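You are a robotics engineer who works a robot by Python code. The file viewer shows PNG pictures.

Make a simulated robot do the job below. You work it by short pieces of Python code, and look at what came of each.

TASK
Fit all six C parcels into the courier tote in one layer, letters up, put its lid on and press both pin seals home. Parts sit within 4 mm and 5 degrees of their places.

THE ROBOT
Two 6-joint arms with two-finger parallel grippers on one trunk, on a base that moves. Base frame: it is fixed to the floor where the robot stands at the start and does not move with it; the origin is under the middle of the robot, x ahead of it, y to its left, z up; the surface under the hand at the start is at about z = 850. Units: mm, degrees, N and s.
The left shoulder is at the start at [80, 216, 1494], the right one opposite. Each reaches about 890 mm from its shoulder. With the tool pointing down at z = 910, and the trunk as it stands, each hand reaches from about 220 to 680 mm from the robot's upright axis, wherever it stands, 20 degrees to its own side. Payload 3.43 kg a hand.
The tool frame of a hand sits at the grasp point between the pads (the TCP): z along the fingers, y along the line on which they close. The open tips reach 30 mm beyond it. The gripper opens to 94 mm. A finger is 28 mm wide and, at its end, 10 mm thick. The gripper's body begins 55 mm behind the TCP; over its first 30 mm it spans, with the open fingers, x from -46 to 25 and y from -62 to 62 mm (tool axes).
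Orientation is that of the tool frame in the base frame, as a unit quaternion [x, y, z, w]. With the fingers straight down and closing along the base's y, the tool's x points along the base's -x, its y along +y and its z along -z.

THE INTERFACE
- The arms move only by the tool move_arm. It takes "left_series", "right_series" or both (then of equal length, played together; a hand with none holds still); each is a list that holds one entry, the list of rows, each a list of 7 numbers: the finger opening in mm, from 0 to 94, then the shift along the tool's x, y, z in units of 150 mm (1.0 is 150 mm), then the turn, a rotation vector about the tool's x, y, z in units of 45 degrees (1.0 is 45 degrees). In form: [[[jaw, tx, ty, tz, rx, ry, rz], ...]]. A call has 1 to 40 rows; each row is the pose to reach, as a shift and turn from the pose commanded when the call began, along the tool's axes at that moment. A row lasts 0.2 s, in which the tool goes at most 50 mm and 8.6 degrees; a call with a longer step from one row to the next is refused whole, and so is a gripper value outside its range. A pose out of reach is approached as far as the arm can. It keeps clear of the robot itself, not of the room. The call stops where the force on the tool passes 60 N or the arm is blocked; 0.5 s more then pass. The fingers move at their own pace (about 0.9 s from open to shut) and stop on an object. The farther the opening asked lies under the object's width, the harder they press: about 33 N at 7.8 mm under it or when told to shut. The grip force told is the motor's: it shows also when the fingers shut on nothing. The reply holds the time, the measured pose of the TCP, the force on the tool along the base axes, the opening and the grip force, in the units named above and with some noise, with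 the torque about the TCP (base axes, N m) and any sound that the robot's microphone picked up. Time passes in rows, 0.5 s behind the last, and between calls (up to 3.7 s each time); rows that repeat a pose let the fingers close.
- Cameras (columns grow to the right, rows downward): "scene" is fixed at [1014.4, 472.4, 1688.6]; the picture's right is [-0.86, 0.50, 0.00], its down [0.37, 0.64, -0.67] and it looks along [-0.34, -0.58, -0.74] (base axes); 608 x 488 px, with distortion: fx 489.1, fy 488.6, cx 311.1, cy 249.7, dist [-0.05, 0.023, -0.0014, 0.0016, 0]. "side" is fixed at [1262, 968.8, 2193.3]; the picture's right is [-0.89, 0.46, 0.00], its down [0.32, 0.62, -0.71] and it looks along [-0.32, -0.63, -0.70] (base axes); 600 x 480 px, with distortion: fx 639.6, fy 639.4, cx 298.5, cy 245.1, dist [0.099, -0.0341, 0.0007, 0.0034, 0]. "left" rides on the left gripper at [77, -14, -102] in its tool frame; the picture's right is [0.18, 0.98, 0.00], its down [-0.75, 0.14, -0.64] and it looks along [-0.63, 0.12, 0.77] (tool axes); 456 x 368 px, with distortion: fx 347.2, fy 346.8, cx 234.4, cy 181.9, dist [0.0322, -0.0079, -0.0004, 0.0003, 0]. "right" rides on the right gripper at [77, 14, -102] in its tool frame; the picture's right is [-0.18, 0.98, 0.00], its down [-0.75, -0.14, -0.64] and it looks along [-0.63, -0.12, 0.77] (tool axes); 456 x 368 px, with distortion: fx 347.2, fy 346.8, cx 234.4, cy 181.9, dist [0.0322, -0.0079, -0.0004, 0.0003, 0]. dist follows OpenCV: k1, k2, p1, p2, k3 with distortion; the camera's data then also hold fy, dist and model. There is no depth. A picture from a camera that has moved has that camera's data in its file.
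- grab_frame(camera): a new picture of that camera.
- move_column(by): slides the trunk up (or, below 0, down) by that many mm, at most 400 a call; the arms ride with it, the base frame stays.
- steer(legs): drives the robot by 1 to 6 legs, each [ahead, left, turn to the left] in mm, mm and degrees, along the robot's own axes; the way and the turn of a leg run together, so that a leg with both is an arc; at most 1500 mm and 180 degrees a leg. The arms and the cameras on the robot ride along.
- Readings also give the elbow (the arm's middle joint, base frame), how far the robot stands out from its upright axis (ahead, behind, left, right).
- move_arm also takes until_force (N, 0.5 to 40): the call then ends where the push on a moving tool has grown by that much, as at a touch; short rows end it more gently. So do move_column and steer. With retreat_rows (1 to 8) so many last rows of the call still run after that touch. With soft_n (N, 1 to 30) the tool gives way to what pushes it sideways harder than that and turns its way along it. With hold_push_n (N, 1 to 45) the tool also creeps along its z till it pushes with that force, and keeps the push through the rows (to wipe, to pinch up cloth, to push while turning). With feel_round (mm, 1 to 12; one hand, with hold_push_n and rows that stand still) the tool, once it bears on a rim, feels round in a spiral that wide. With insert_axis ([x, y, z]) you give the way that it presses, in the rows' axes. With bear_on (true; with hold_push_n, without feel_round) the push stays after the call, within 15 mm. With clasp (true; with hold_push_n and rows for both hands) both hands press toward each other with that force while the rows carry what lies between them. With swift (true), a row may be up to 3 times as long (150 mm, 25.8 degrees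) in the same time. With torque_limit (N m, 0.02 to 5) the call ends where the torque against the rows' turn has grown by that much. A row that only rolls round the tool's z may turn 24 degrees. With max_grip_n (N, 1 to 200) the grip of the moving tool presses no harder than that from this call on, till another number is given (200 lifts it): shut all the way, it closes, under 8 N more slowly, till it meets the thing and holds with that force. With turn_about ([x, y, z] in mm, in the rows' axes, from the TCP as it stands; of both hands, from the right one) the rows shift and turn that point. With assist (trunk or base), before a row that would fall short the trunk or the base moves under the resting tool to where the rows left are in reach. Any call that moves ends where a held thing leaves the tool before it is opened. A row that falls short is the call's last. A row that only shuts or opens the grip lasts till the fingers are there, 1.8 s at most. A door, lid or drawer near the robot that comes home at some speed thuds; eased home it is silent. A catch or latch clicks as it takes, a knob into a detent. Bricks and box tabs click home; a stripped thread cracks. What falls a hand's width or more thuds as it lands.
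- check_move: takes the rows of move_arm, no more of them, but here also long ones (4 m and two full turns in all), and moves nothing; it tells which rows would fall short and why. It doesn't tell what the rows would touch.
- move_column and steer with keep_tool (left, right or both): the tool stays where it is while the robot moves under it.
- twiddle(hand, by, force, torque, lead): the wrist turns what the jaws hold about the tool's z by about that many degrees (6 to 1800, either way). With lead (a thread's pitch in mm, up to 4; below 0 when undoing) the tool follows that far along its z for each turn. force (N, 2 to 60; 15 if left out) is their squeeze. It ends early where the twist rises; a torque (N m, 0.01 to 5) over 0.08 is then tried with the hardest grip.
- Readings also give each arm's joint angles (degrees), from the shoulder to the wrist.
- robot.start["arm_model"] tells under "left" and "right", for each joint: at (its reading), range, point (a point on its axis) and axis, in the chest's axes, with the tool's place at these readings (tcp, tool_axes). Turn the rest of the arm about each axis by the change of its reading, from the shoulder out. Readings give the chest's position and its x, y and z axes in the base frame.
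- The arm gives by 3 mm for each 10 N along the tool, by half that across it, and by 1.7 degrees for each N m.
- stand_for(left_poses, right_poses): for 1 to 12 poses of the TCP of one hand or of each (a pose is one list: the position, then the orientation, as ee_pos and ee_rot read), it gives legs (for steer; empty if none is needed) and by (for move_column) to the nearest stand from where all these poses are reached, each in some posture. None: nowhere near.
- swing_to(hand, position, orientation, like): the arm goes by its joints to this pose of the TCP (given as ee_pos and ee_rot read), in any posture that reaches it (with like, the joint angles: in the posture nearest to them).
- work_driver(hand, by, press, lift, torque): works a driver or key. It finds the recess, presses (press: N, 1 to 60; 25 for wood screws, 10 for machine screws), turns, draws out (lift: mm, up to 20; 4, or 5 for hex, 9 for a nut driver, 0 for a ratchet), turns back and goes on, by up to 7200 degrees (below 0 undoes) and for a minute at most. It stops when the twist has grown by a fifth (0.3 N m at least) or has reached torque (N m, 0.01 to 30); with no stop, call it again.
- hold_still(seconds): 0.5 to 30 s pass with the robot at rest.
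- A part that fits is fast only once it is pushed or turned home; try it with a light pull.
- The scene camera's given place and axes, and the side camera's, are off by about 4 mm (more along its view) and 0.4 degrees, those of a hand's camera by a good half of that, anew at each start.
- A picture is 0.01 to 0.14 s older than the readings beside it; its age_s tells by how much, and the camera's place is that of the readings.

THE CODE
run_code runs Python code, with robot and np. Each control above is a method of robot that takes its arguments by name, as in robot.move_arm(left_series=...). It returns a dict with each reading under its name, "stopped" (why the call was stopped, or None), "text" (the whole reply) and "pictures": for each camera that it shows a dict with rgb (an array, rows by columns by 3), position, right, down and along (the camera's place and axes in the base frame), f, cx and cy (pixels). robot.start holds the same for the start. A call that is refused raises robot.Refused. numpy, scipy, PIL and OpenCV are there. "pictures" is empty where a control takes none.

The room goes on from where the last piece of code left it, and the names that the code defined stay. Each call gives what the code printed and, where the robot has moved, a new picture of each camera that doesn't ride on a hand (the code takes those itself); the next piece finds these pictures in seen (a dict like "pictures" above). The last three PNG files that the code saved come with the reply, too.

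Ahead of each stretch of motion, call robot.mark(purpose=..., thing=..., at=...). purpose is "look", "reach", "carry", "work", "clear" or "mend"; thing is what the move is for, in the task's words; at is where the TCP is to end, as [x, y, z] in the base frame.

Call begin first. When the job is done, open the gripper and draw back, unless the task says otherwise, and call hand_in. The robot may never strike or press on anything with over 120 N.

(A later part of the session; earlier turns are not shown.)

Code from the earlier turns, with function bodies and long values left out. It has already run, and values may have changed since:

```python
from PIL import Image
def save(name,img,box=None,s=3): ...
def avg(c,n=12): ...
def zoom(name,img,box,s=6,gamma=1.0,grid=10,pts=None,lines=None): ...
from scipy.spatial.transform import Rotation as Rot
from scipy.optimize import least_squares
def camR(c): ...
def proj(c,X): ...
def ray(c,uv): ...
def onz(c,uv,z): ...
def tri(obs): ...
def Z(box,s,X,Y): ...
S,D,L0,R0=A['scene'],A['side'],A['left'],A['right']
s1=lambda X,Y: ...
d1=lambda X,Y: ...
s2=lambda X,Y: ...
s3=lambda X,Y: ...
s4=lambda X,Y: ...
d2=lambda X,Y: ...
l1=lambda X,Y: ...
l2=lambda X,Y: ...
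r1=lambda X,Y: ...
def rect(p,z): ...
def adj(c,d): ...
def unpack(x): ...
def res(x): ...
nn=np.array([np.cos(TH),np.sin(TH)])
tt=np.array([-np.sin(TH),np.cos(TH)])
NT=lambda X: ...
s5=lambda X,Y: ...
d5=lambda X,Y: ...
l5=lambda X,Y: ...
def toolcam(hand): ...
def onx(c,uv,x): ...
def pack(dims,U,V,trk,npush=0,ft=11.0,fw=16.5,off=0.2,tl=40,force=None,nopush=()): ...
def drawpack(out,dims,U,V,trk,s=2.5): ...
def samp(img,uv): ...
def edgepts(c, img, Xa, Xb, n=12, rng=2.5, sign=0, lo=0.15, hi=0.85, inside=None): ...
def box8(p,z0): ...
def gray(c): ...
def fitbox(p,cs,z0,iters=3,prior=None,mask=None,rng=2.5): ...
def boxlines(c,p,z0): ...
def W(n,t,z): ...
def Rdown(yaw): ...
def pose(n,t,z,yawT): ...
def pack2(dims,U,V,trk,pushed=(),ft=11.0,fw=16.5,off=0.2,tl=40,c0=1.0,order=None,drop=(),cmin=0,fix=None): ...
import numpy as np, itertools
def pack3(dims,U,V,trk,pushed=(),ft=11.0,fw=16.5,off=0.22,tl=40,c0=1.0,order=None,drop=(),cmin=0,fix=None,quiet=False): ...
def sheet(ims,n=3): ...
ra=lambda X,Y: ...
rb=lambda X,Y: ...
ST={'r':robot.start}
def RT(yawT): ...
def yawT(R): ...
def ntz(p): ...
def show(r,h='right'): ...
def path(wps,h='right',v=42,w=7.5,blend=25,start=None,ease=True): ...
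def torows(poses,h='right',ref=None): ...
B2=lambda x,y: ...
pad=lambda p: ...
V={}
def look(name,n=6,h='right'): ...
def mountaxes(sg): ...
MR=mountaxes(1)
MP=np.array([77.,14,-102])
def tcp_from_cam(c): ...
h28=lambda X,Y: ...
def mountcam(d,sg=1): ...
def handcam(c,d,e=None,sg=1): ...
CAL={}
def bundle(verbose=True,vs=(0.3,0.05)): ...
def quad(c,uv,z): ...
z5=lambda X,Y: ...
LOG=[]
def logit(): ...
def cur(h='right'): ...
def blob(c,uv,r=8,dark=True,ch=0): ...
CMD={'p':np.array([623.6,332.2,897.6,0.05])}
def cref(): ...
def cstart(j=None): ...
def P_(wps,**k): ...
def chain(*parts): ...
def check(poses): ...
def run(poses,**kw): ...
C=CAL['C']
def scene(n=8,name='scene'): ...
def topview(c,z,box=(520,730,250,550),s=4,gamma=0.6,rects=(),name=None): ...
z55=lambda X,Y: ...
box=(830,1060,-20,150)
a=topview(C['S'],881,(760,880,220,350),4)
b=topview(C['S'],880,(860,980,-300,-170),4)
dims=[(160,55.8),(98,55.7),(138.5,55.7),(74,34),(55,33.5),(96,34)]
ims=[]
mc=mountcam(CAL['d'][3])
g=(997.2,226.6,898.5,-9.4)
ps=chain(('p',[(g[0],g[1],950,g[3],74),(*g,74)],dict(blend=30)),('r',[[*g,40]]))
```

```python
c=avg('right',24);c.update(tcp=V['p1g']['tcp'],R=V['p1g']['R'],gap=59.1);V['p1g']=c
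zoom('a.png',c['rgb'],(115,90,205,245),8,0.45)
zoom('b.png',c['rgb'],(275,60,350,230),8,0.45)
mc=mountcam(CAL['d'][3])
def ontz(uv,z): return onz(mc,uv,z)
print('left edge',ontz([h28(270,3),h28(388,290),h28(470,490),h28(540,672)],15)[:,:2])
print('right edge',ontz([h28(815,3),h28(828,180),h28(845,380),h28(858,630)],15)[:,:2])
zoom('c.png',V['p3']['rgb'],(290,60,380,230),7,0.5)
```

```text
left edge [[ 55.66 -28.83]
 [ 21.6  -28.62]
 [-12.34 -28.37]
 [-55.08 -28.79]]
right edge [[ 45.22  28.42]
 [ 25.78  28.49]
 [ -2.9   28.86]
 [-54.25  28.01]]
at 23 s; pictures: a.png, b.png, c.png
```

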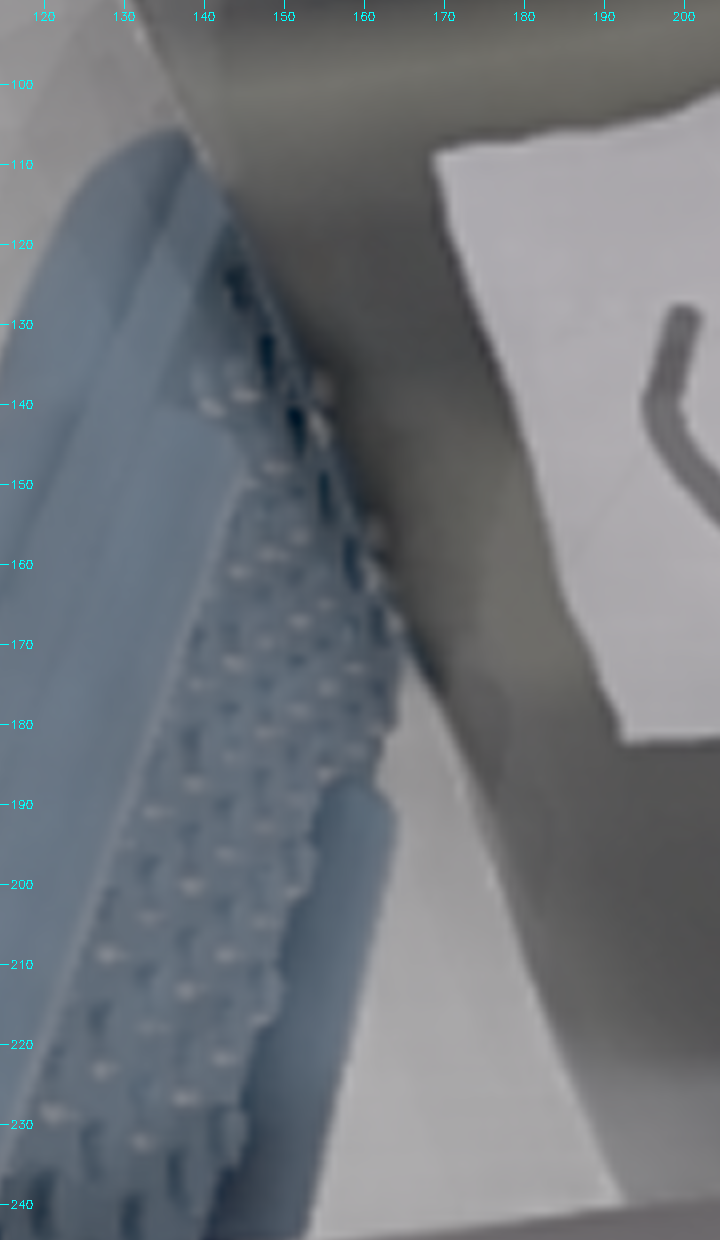

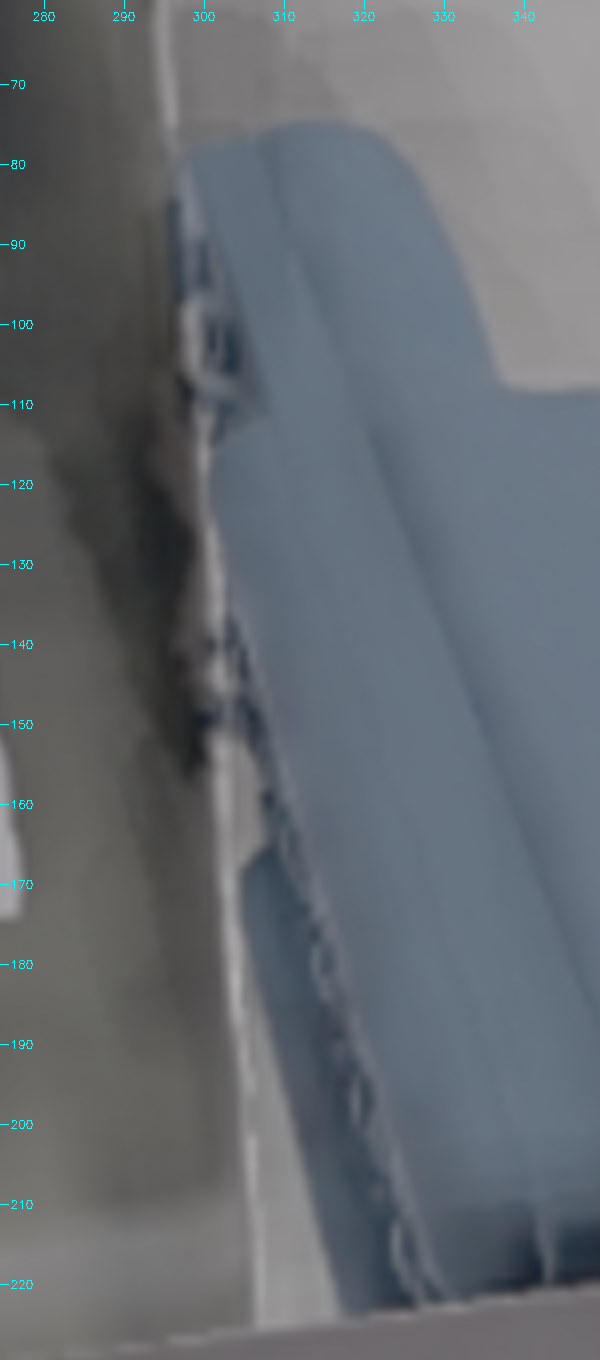

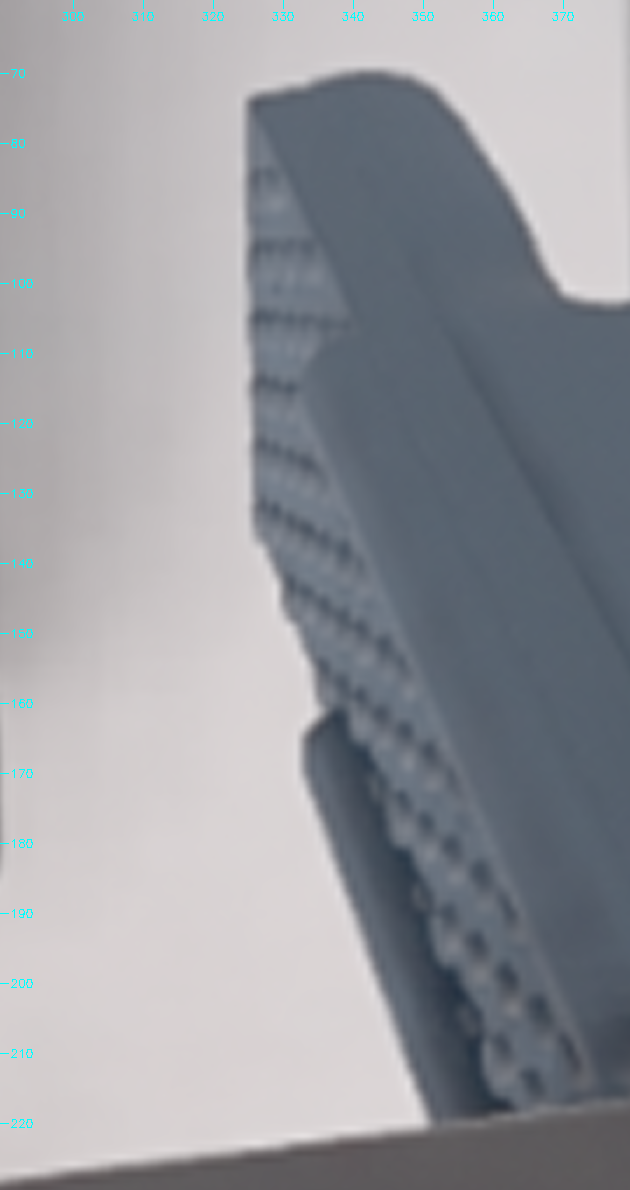

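```python
def stretch(img,lo,hi): return np.clip((img-lo)/(hi-lo),0,1)*255
im=V['p1']['rgb']
zoom('a.png',stretch(im,10,150),(0,0,80,100),11,0.9)
zoom('b.png',stretch(im,10,150),(0,120,100,225),10,0.9)
zoom('c.png',stretch(S['rgb'],10,170),(135,220,230,280),12,0.9)
```

```text
at 23 s; pictures: a.png, b.png, c.png
```

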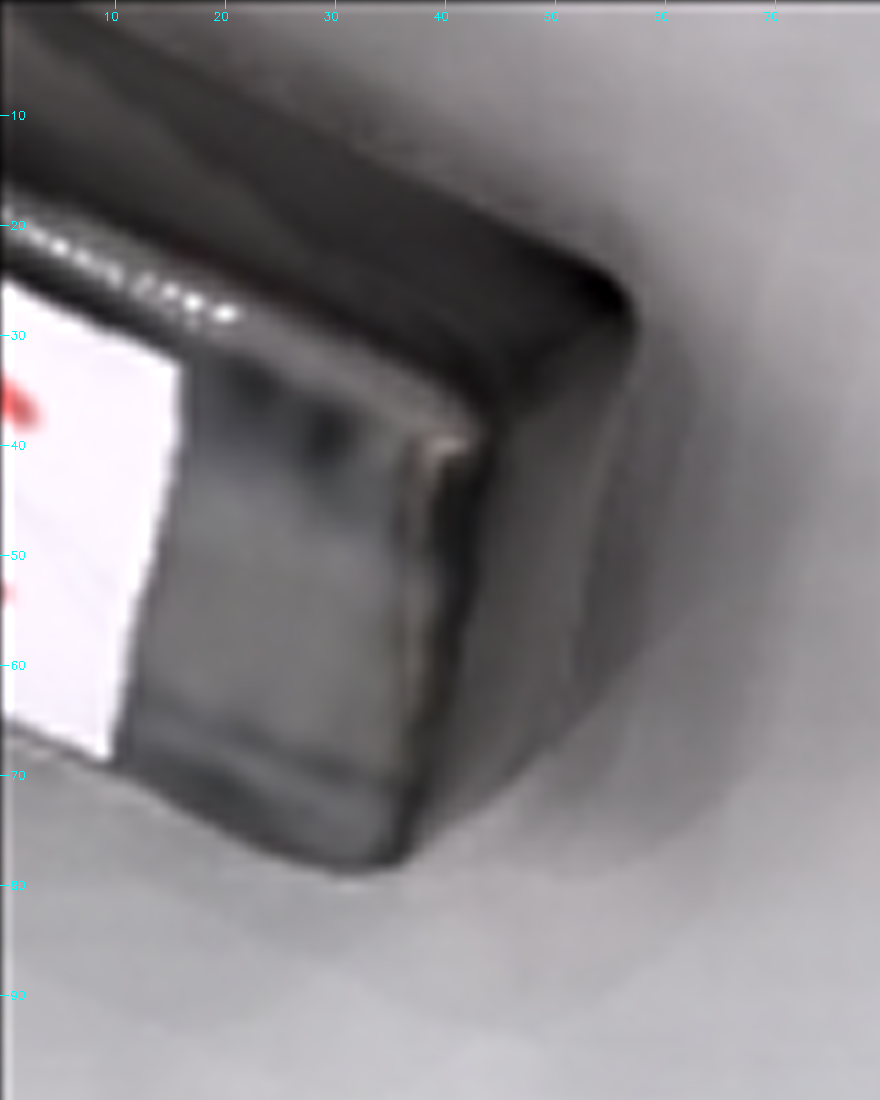

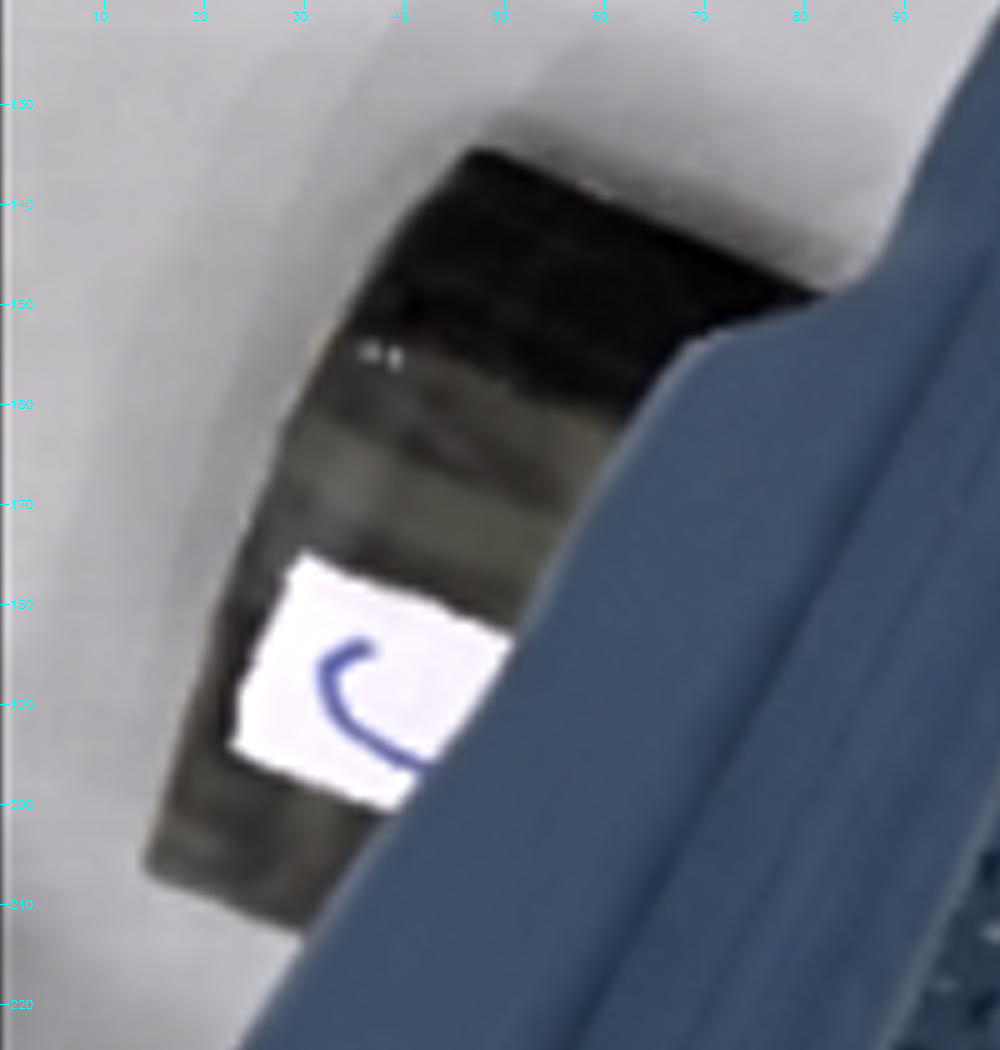

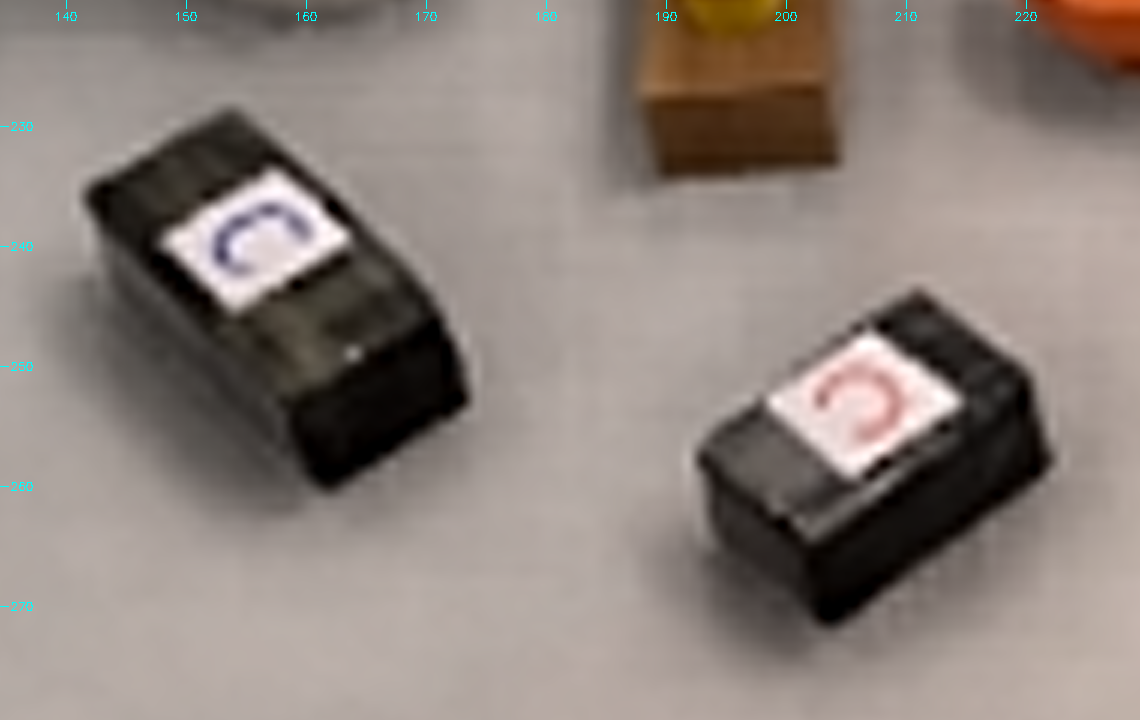

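```python
za=lambda X,Y:Z((0,0),11,X,Y);zb=lambda X,Y:Z((0,120),10,X,Y);zc=lambda X,Y:Z((135,220),12,X,Y)
C=CAL['C'];cp=C['p1'];cs=C['S']
for a,b in [(za(184,362),zc(850,479)),(za(113,762),zc(767,401)),(zb(303,548),zc(352,240)),(zb(228,745),zc(275,167))]:
    Xp,e=tri([(cp,a),(cs,b)]);print(ntz(Xp),e)
def along(Q,ang): a=np.radians(ang);return np.c_[Q@[np.cos(a),np.sin(a)],Q@[-np.sin(a),np.cos(a)]]
print('P5 near side bottom',along(NT(onz(cp,[za(50,5),za(300,125),za(580,258)],852)),41.7))
print('P5 end bottom',along(NT(onz(cp,[za(637,330),za(585,600)],852)),41.7))
for z in (876,878): print('P5 far top',z,along(NT(onz(cp,[za(10,730),za(150,790),za(290,866)],z)),41.7))
print('P5 S near bottom',along(NT(onz(cs,[zc(850,617),zc(1040,478)],852)),41.7),'end',along(NT(onz(cs,[zc(730,556),zc(810,617)],852)),41.7))
print('P5 S far top',along(NT(onz(cs,[zc(715,436),zc(900,298),zc(935,298),zc(1015,360)],877)),41.7))
print('P4 end bottom',along(NT(onz(cp,[zb(500,150),zb(810,289)],852)),127.5),'far top',along(NT(onz(cp,[zb(160,882),zb(295,932)],878)),127.5),'side top',along(NT(onz(cp,[zb(150,850),zb(215,610),zb(290,420)],877)),127.5),'corner',along(NT(onz(cp,[zb(465,152)],852)),127.5))
print('P4 S bottom end',along(NT(onz(cs,[zc(325,494),zc(470,403)],852)),127.5),'side',along(NT(onz(cs,[zc(110,290),zc(270,440)],852)),127.5),'top',along(NT(onz(cs,[zc(83,192),zc(230,103),zc(400,268)],878)),127.5))
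```

```text
[881.94 106.47 875.61] [array([2.2, 1.5]), array([ 0.6, -0.3])]
[900.56  77.88 867.08] [array([0.5, 0.4]), array([ 0.2, -0. ])]
[981.87  29.72 871.63] [array([ 0.9, -0.7]), array([-0.1, -0.4])]
[998.02   9.18 873.1 ] [array([ 1.3, -0.7]), array([ 0. , -0.5])]
P5 near side bottom [[ 709.35 -501.44]
 [ 723.56 -501.14]
 [ 740.16 -500.7 ]]
P5 end bottom [[ 744.15 -503.46]
 [ 744.41 -523.21]]
P5 far top 876 [[ 721.46 -535.71]
 [ 729.5  -535.61]
 [ 737.88 -536.64]]
P5 far top 878 [[ 722.27 -534.36]
 [ 730.25 -534.26]
 [ 738.55 -535.28]]
P5 S near bottom [[ 741.88 -499.88]
 [ 695.39 -499.61]] end [[ 747.31 -528.23]
 [ 746.87 -505.43]]
P5 S far top [[ 741.26 -533.24]
 [ 695.42 -534.59]
 [ 690.98 -529.64]
 [ 691.36 -506.25]]
P4 end bottom [[-540.63 -796.78]
 [-540.45 -823.81]] far top [[-617.49 -796.07]
 [-617.59 -808.01]] side top [[-614.9  -794.23]
 [-581.12 -792.86]
 [-555.88 -793.54]] corner [[-542.51 -794.29]]
P4 S bottom end [[-538.36 -830.75]
 [-538.93 -797.79]] side [[-613.55 -832.42]
 [-557.53 -830.91]] top [[-614.   -830.69]
 [-615.22 -797.03]
 [-553.98 -797.38]]
at 23 s; pictures: none, as the robot has not moved
```

```python
pcs={'1':(8,3),'2':(5,3),'3':(7,3),'4':(4,2),'5':(3,2),'6':(5,2)}
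G=np.full((8,11),'.');G[6:,9:]='#';res=[]
def dfs(left):
    if not left: res.append(G.copy());return
    v,u=np.argwhere(G=='.')[0]
    for k in left:
        for a,b in (pcs[k],pcs[k][::-1]):
            if u+a<=11 and v+b<=8 and (G[v:v+b,u:u+a]=='.').all():
                G[v:v+b,u:u+a]=k;dfs([x for x in left if x!=k]);G[v:v+b,u:u+a]='.'
dfs(list(pcs))
for g_ in res: print('\n'.join(''.join(r[::-1]) for r in g_[::-1]));print()
for g_ in (3,4.5):
    dd=[tuple(20.67*np.array(pcs[k])-g_) for k in '123456']
    for f in [(0,0,1),(0,1,1),(1,0,1),(1,1,1)]: pack3(dd,227.4,165.2,(41,40.5),(0,1,2,3,4,5),tl=8,cmin=0,fix=dict(enumerate(f)),c0=0,ft=0,fw=0,quiet=True)
```

```text
##663333333
##663333333
55663333333
55664444222
55664444222
11111111222
11111111222
11111111222

(0, 1, 2, 3, 4, 5) () {0: 0, 1: 0, 2: 1} none 2
(0, 1, 2, 3, 4, 5) () {0: 0, 1: 1, 2: 1} none 2
(0, 1, 2, 3, 4, 5) () {0: 1, 1: 0, 2: 1} none 2
(0, 1, 2, 3, 4, 5) () {0: 1, 1: 1, 2: 1} none 2
(0, 1, 2, 3, 4, 5) () {0: 0, 1: 0, 2: 1} none 2
(0, 1, 2, 3, 4, 5) () {0: 0, 1: 1, 2: 1} none 2
(0, 1, 2, 3, 4, 5) () {0: 1, 1: 0, 2: 1} none 2
(0, 1, 2, 3, 4, 5) () {0: 1, 1: 1, 2: 1} none 2
at 23 s; pictures: none, as the robot has not moved
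```

```python
g=CMD['p'].copy()
ps=chain(('r',[[*g,70]]),('p',[(g[0],g[1],955,g[3],70),(640,330,985,0,68),(626.5,333,945,0,68)],dict(blend=[30,25])))
if check(ps):
    robot.mark(purpose='mend',thing='C parcel (138 mm)',at=list(W(626.5,333,945)))
    r=run(ps)
    c=look('re3');cc=handcam(c,CAL['d'][3]);zoom('a.png',c['rgb'],(0,0,456,280),2.8,0.7,grid=20)
    topview(cc,888,(560,720,260,420),6,name='b.png')
```

```text
14 every row is in reach
t 26.6 stop None | ntz [627.07 333.72 947.65] yaw -0.05 tilt [-0.16  0.11] gap 68.2 grip 0.0 F [ 0.24 -0.55  0.5 ] T [0.02, -0.01, 0.03] 
   q [-26.0, -11.2, 0.0, 111.5, 0.3, -100.4, 65.1] chest [360.6, 50.8, 1493.4]
   ["right joints allow a turn about the tool's z of: [100.0, -230.0]"]
   err [0.57 0.72 2.65] -0.05
at 27 s; pictures: scene, side, a.png, b.png
```

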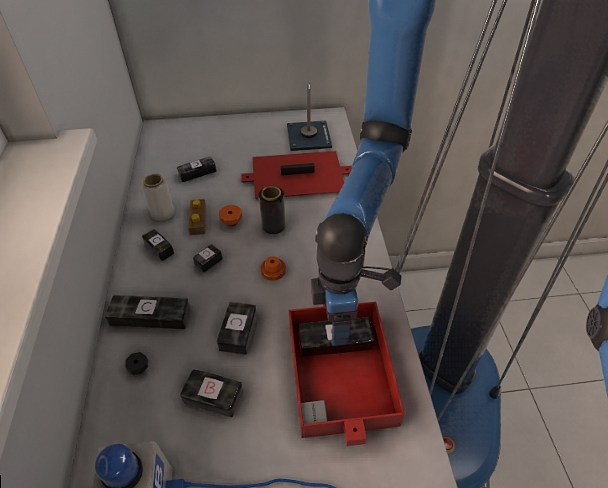

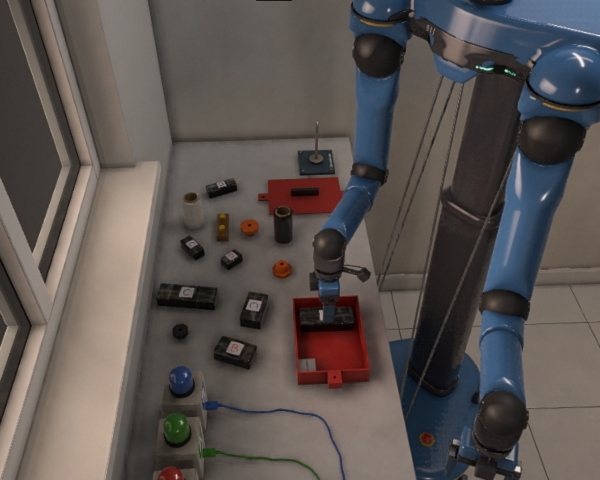

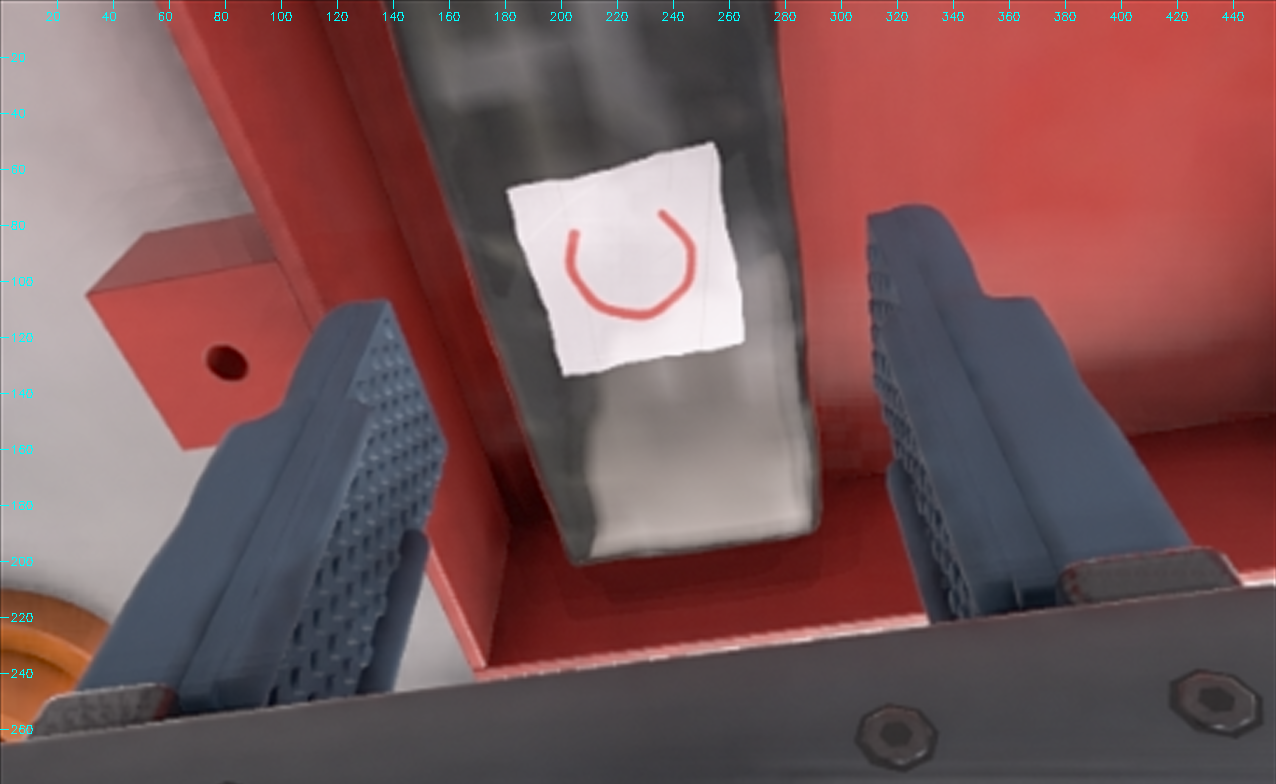

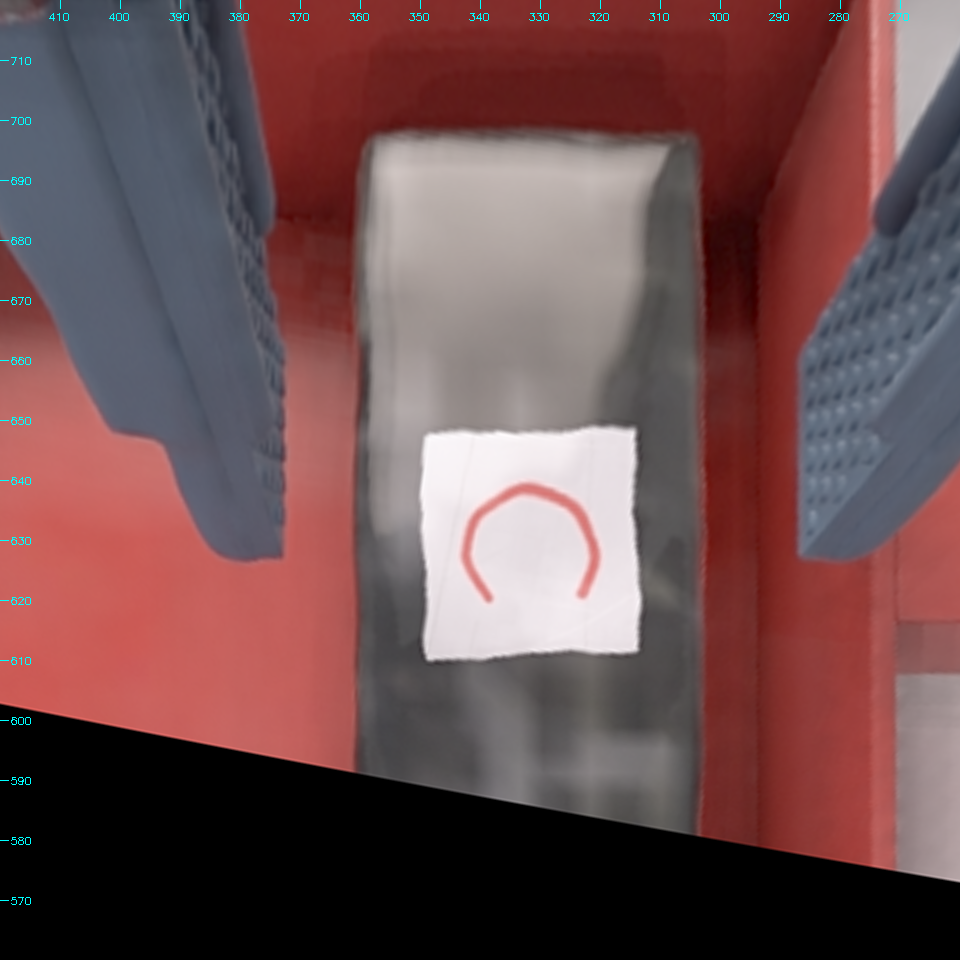

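```python
def labelpose(L0_,views):
    ctr=L0_.mean(0)
    def T(x): return Rot.from_euler('z',x[3],degrees=True).apply(L0_-ctr)+W(*x[:3])
    best=None
    X0=onz(views[0][0],views[0][1],885).mean(0)
    for y in (0,90,180,270):
        so=least_squares(lambda x:np.concatenate([(proj(c,T(x))-uv).ravel() for c,uv in views]),[*NT(X0),885,y])
        if best is None or so.cost<best.cost: best=so
    return best.x,best.fun.std()
X=CAL['X'];L3=np.array([X['l3'+k] for k in 'abcd']);print(ntz(L3.mean(0)))
print(labelpose(L3,[(cc,np.array([h28(507,190),h28(714,142),h28(744,341),h28(565,377)]))]))
print('holeA',NT(onz(cc,blob(c,h28(227,362),11)[0],CAL['z']['rim'])))
print('inner corner',NT(onz(cc,[h28(485,667)],903.1)),[ (z,NT(onz(cc,[h28(510,524),h28(1270,415)],z)).tolist()) for z in (855,857)])
g=(626.6,331.8,904.0,0)
ps=chain(('p',[(*g,67)],dict(v=22)),('r',[[*g,40]]))
if check(ps):
    robot.mark(purpose='mend',thing='C parcel (138 mm)',at=list(W(*g[:3])))
    r=run(ps,max_grip_n=30)
    c=look('re3g');zoom('a.png',c['rgb'],(0,0,456,280),2.8,0.7,grid=20)
```

```text
[574.59  62.42 885.67]
(array([627.36, 332.21, 892.75, 275.92]), np.float64(0.1830982181845175))
holeA [[626.86 261.54]]
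inner corner [[710.78 281.69]] [(855, [[709.8300456857163, 281.918488695899], [709.8612916073423, 468.5434282727838]]), (857, [[708.2112962784834, 282.6280543046298], [708.2422185302364, 467.31978572691145]])]
5 every row is in reach
t 29.0 stop None | ntz [626.12 334.33 905.22] yaw -0.13 tilt [-0.28  0.02] gap 58.9 grip 33.3 F [ 0.09 -0.94  3.5 ] T [-0.06, 0.03, 0.02] 
   q [-26.0, -11.1, 0.0, 104.0, 0.3, -93.0, 65.1] chest [360.5, 50.5, 1493.5]
   ["right joints allow a turn about the tool's z of: [100.0, -230.0]"]
   err [-0.48  2.53  1.22] -0.13
at 29 s; pictures: scene, side, a.png
```

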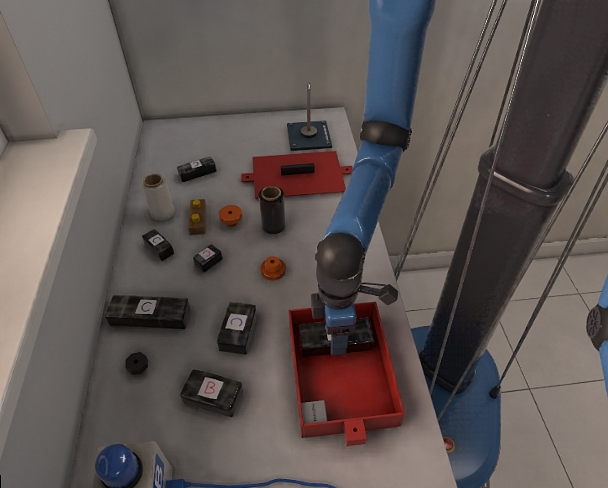

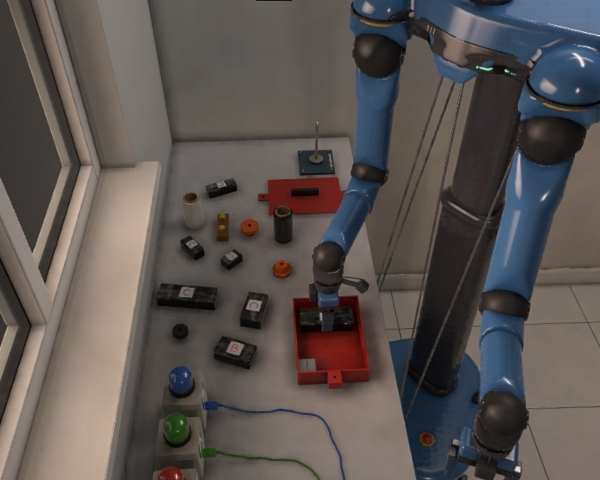

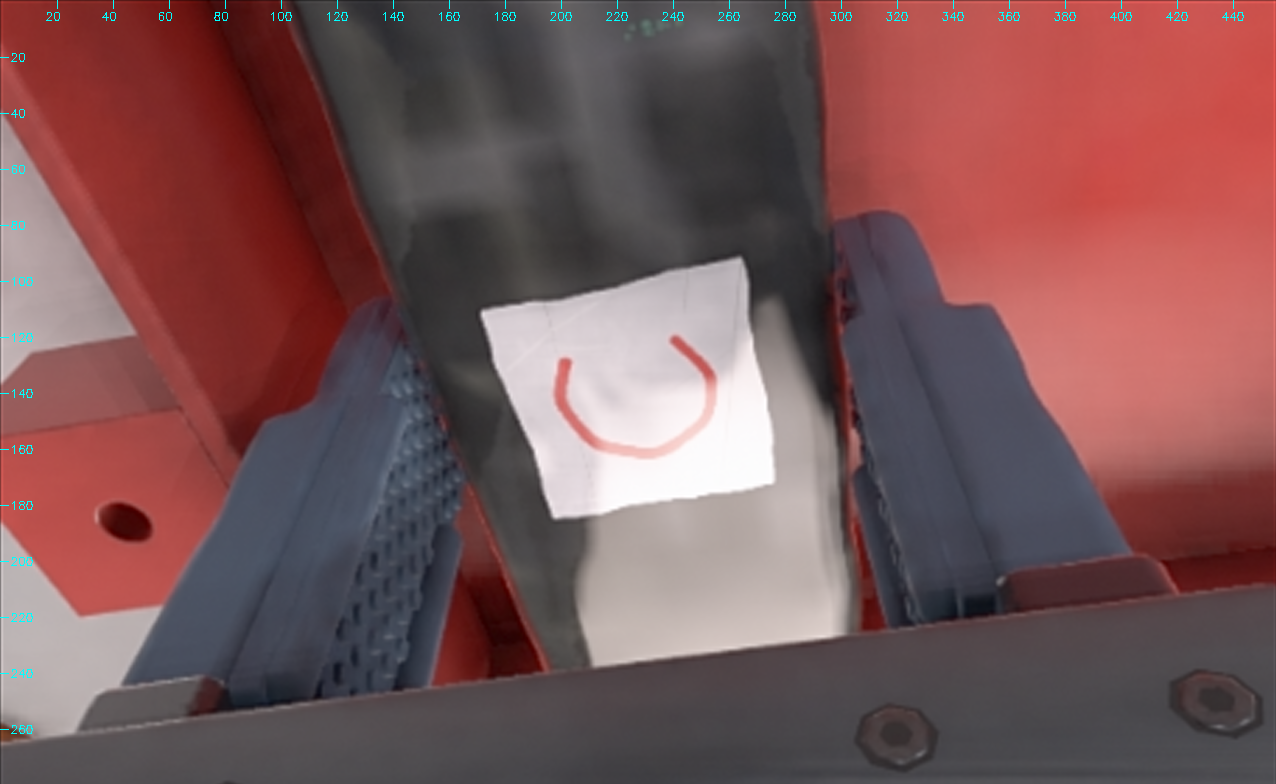

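```python
zr=CAL['z']['rim'];X=CAL['X']
TOTE0=np.r_[NT((X['holeA']+X['holeB'])/2),0.0];e=NT(X['holeB']-X['holeA']);TOTE0[2]=np.degrees(np.arctan2(e[1],e[0]))-90;HL=np.linalg.norm(e)/2
print(TOTE0,HL)
def tw(T,a,b,z):
    """tote-local (a: away from robot, b: toward B end) -> world"""
    a,b=np.atleast_1d(a).astype(float),np.atleast_1d(b).astype(float);c_,s_=np.cos(np.radians(T[2])),np.sin(np.radians(T[2]))
    n=T[0]+c_*a-s_*b;t=T[1]+s_*a+c_*b
    return np.c_[n[:,None]*nn+t[:,None]*tt,np.broadcast_to(z,n.shape)]
def tl(T,nt):
    d=np.asarray(nt)-T[:2];c_,s_=np.cos(np.radians(T[2])),np.sin(np.radians(T[2]));return np.stack([c_*d[...,0]+s_*d[...,1],-s_*d[...,0]+c_*d[...,1]],-1)
def redness(c):
    if '_r' not in c: im=c['rgb'].astype(float);c['_r']=(im[...,0]-im[...,1])/(im[...,0]+im[...,1]+10)*200
    return c['_r']
def tote_meas(c,T,hand=False):
    ms=[];a,b=86.7,117.7
    segs=[((a,-b),(a,b)),((-a,-b),(-a,b)),((-a,-b),(-20,-b)),((20,-b),(a,-b)),((-16,-b-2),(-16,-150)),((16,-b-2),(16,-150)),((-16,-150),(16,-150))]
    ins=proj(c,tw(T,0,0,zr))[0]
    for k,(p,q) in enumerate(segs):
        A_,B_=tw(T,*p,zr)[0],tw(T,*q,zr)[0];i_=ins if k<4 else proj(c,tw(T,0,-134,zr))[0]
        for s,uv,m,g in edgepts(c,redness(c),A_,B_,n=24 if k<2 else 6,rng=3.5,sign=-1,inside=i_,lo=.08,hi=.92):
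            if g>12: ms.append((np.array(p)+s*(np.array(q)-np.array(p)),uv,m,k))
    return ms
def holes(c,T):
    out=[]
    for s in (-1,1):
        uv=proj(c,tw(T,0,s*HL,zr))[0];r=int(np.linalg.norm(proj(c,tw(T,7,s*HL,zr))[0]-uv))+2
        try:
            u2,ar=blob(c,uv,r);u2,ar=blob(c,u2,r);x,y=np.round(u2).astype(int);px=c['rgb'][y,x];ring=c['rgb'][y,x+r]
            if px[0]<0.62*ring[0] and ring[0]>1.6*ring[1] and np.linalg.norm(u2-uv)<r: out.append((s,u2))
        except Exception as ex: pass
    return out
REF={}
def tote_fit(c,T,ref=None):
    T=np.array(T,float)
    for it in range(3):
        ms=tote_meas(c,T);hs=holes(c,T)
        def f(x):
            r=[((proj(c,tw(x,*p,zr))[0]-uv)@m-(ref or {}).get(k,0))/0.3 for p,uv,m,k in ms]
            for s,uv in hs: r+=list((proj(c,tw(x,0,s*HL,zr))[0]-uv-(ref or {}).get(('h',s),0))/0.07)
            return r
        if ref is None:
            out={k:np.median([(proj(c,tw(T,*p,zr))[0]-uv)@m for p,uv,m,kk in ms if kk==k]) for k in set(m[3] for m in ms)}
            for s,uv in hs: out['h',s]=proj(c,tw(T,0,s*HL,zr))[0]-uv
            return out
        so=least_squares(f,T,loss='cauchy');T=so.x
    print('tote',T,'edges',len(ms),'holes',[h[0] for h in hs],'med',np.median(abs(so.fun)).round(2));return T
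REF['S']=tote_fit(adj(S,CAL['d'][0]),TOTE0);REF['D']=tote_fit(adj(D,CAL['d'][1]),TOTE0);print(REF)
sc=scene();sd=scene(8,'side');TOTE=tote_fit(sc,TOTE0,REF['S']);tote_fit(sd,TOTE0,REF['D'])
cc=handcam(V['re3g'],CAL['d'][3]);print(NT(onz(cc,blob(cc,h28(124,521),14)[0],zr)),NT(tw(TOTE,0,-HL,zr)))
```

```text
[626.02 398.69   0.14] 134.16409488979411
{'S': {0: np.float64(-0.8524745051802), 1: np.float64(-0.3485807439678653), 2: np.float64(0.9495945330600397), 3: np.float64(1.1340569245570116), 4: np.float64(0.05045289201394602), 5: np.float64(-0.694209005374141), 6: np.float64(0.07675732480117099), ('h', -1): array([-0.05,  0.09]), ('h', 1): array([-0.02,  0.06])}, 'D': {0: np.float64(-0.8992105051912174), 1: np.float64(0.22013257398230246), 2: np.float64(1.094728497707004), 3: np.float64(1.0991610042545057), 4: np.float64(0.2584912907612215), 5: np.float64(0.03049107972627124), 6: np.float64(0.2687260147623636), ('h', -1): array([-0.06,  0.04]), ('h', 1): array([0.02, 0.11])}}
tote [625.75 398.56   0.03] edges 57 holes [1] med 1.73
tote [624.24 398.61  -0.58] edges 59 holes [1] med 3.88
[[625.67 262.68]] [[625.82 264.4 ]]
at 29 s; pictures: none, as the robot has not moved
```

```python
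for k,uv,r_ in [('h3',(244,307),10),('s3',(132,560),14),('re3',(227,362),11),('re3g',(124,521),14)]:
    cc=handcam(V[k],CAL['d'][3]);u=blob(cc,h28(*uv),r_)[0];p,R=tcp_from_cam(V[k])
    print(k,u,NT(onz(cc,u,zr)),ntz(p),yawT(R).round(2),np.degrees(NT(R.as_matrix()[:,2])),V[k]['age_s'])
print(np.array(LOG))
a=zoom(None,S['rgb'],(275,285,415,455),4.5,0.8);b=zoom(None,sc['rgb'],(275,285,415,455),4.5,0.8)
d=zoom(None,np.clip(128+2*(sc['rgb']*np.median(S['rgb'][440:460,380:400])/np.median(sc['rgb'][440:460,380:400])-S['rgb']),0,255),(275,285,415,455),4.5,1)
Image.fromarray(np.hstack([a,b,d])).save('a.png')
```

```text
h3 [ 87.23 109.3 ] [[626.52 264.71]] [628.26 338.96 964.7 ] -0.01 [ 0.05 -0.12] 0.04
s3 [ 47.57 200.25] [[625.75 262.81]] [623.46 332.03 899.37] 0.09 [-0.03 -0.03] 0.028
re3 [ 80.81 129.36] [[626.86 261.54]] [627.07 333.72 947.65] -0.05 [-0.16  0.11] 0.029
re3g [ 44.61 186.27] [[625.67 262.68]] [626.12 334.33 905.22] -0.13 [-0.28  0.02] 0.037
[[-1.47 -0.02 -0.66]
 [-0.24 -0.16 -0.33]
 [ 0.72 -0.39 -0.9 ]
 [-0.11  1.17  0.17]
 [-0.6   0.42 -0.05]
 [-0.54 -0.21  0.38]
 [-0.07  2.05  1.46]
 [-0.35  1.48  1.12]]
at 29 s; pictures: a.png
```

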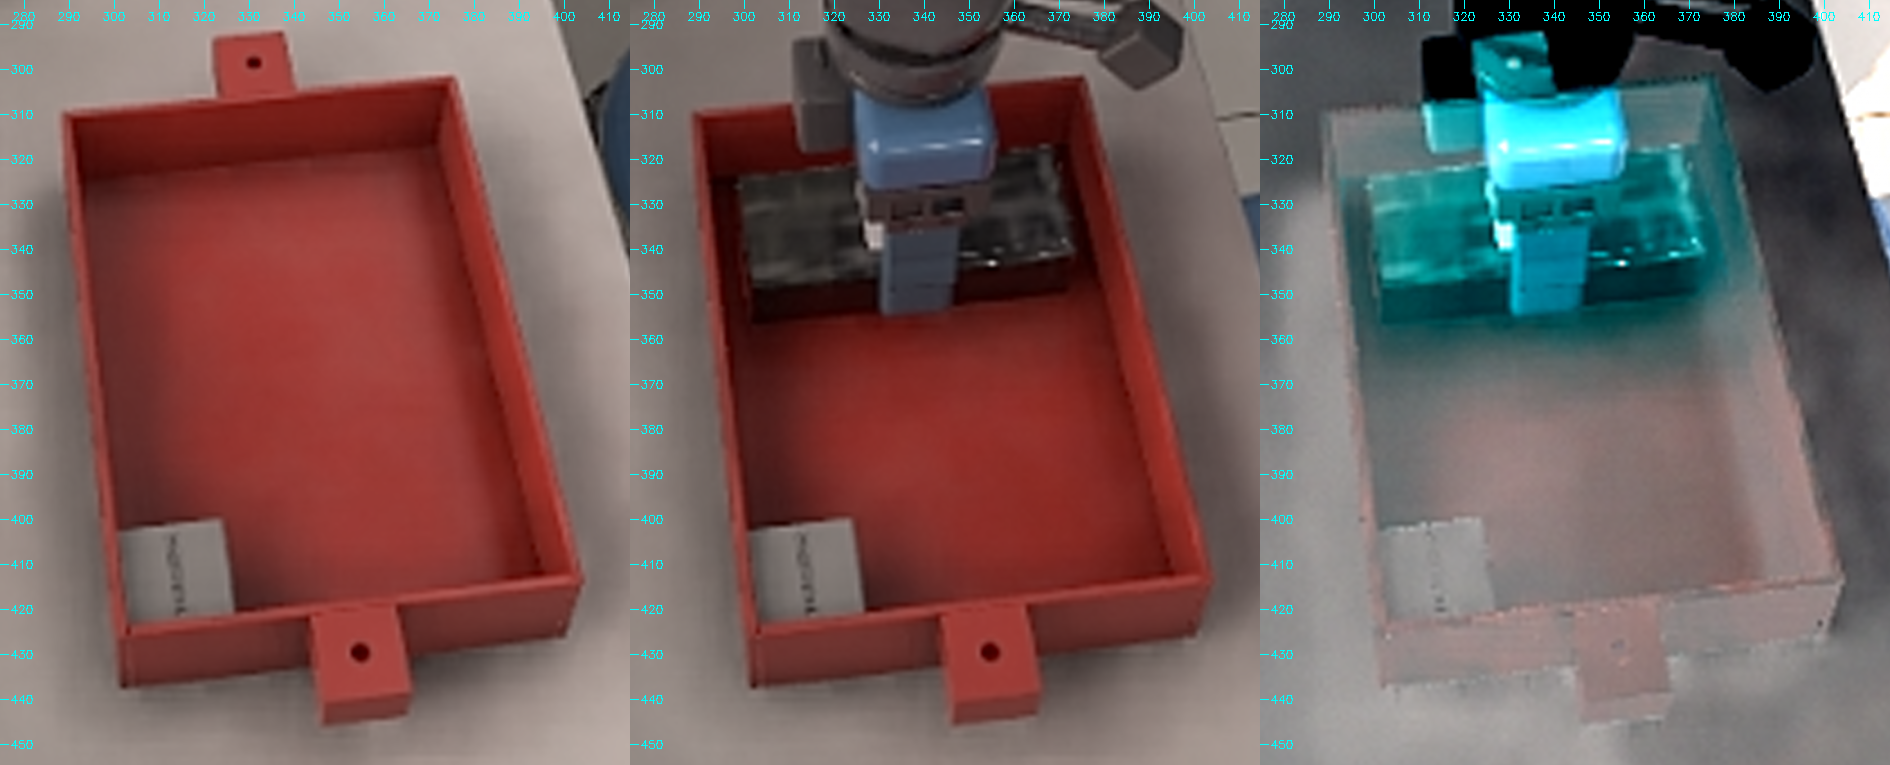

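```python
def setpose(c,p,R):
    Rm=R.as_matrix();c['position']=p+Rm@MP;c['right'],c['down'],c['along']=MR@Rm.T;c['tcp']=p;c['R']=R
for k,d in zip(['p3g','p3l','h3','s3','p1','p1g','re3','re3g'],LOG):
    c=V[k];p,R=tcp_from_cam(c);c['camtcp']=(p,R);setpose(c,p+R.apply(d),R)
c=V['p3'];p,R=tcp_from_cam(c);c['camtcp']=(p,R);setpose(c,c['tcp'],Rot.concatenate([R,c['R']]).mean())
def cur(h='right'):
    r=ST['r'];return np.array(r[h+'_ee_pos'],float),Rot.from_quat(r[h+'_ee_rot'])
def logit(): pass
def look(name,n=6):
    c=avg('right',n);p,R=cur();c['camtcp']=tcp_from_cam(c);c['gap']=ST['r']['right_finger_gap'];c['eeR']=R
    print('   ee-cam',R.inv().apply(p-c['camtcp'][0]),(c['camtcp'][1].inv()*R).as_rotvec(degrees=True))
    setpose(c,p,Rot.concatenate([R,c['camtcp'][1]]).mean());V[name]=c;return c
def hold(s=0.5):
    r=robot.hold_still(seconds=s);ST['r']=r;show(r);print('   err',ntz(cur()[0])-CMD['p'][:3],round((yawT(cur()[1])-CMD['p'][3]+180)%360-180,2));return r
g=CMD['p'].copy()
ps=chain(('p',[(g[0],g[1],962,0,40),(663.5,359,968,90,40),(663.5,359,956,90,40)],dict(blend=[8,6],v=36)))
if check(ps):
    robot.mark(purpose='mend',thing='C parcel (138 mm)',at=list(W(663.5,359,956)))
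    r=run(ps);c=look('h3b0');hold(1.0)
    c=look('h3b');zoom('a.png',c['rgb'],(0,0,456,280),2.8,0.7,grid=20)
    print(blob(V['h3b0'],(100,100))[0]*0,np.abs(V['h3b0']['rgb']-c['rgb']).mean())
```

```text
15 every row is in reach
t 32.3 stop None | ntz [664.29 360.55 955.6 ] yaw 89.98 tilt [-0.35  0.09] gap 58.9 grip 33.0 F [ 0.49 -0.11 -2.  ] T [0.0, -0.03, 0.0] 
   q [-21.7, -4.8, 0.0, 107.1, 0.4, -102.3, -29.1] chest [360.9, 50.7, 1493.4]
   ["right joints allow a turn about the tool's z of: [200.0, -140.0]"]
   err [ 0.79  1.55 -0.4 ] -0.02
   ee-cam [-1.07 -0.59  0.09] [0.04 0.05 0.05]
t 33.3 stop None | ntz [664.16 360.6  955.9 ] yaw 89.91 tilt [-0.38  0.25] gap 58.9 grip 33.0 F [ 0.31  0.03 -1.  ] T [-0.01, 0.0, -0.01] 
   q [-21.7, -4.8, 0.0, 107.1, 0.4, -102.4, -29.0] chest [360.8, 50.7, 1493.4]
   err [ 0.66  1.6  -0.1 ] -0.09
   ee-cam [-1.01 -0.58  0.12] [-0.   -0.09  0.02]
[0. 0.] 1.0383788
at 33 s; pictures: scene, side, a.png
```

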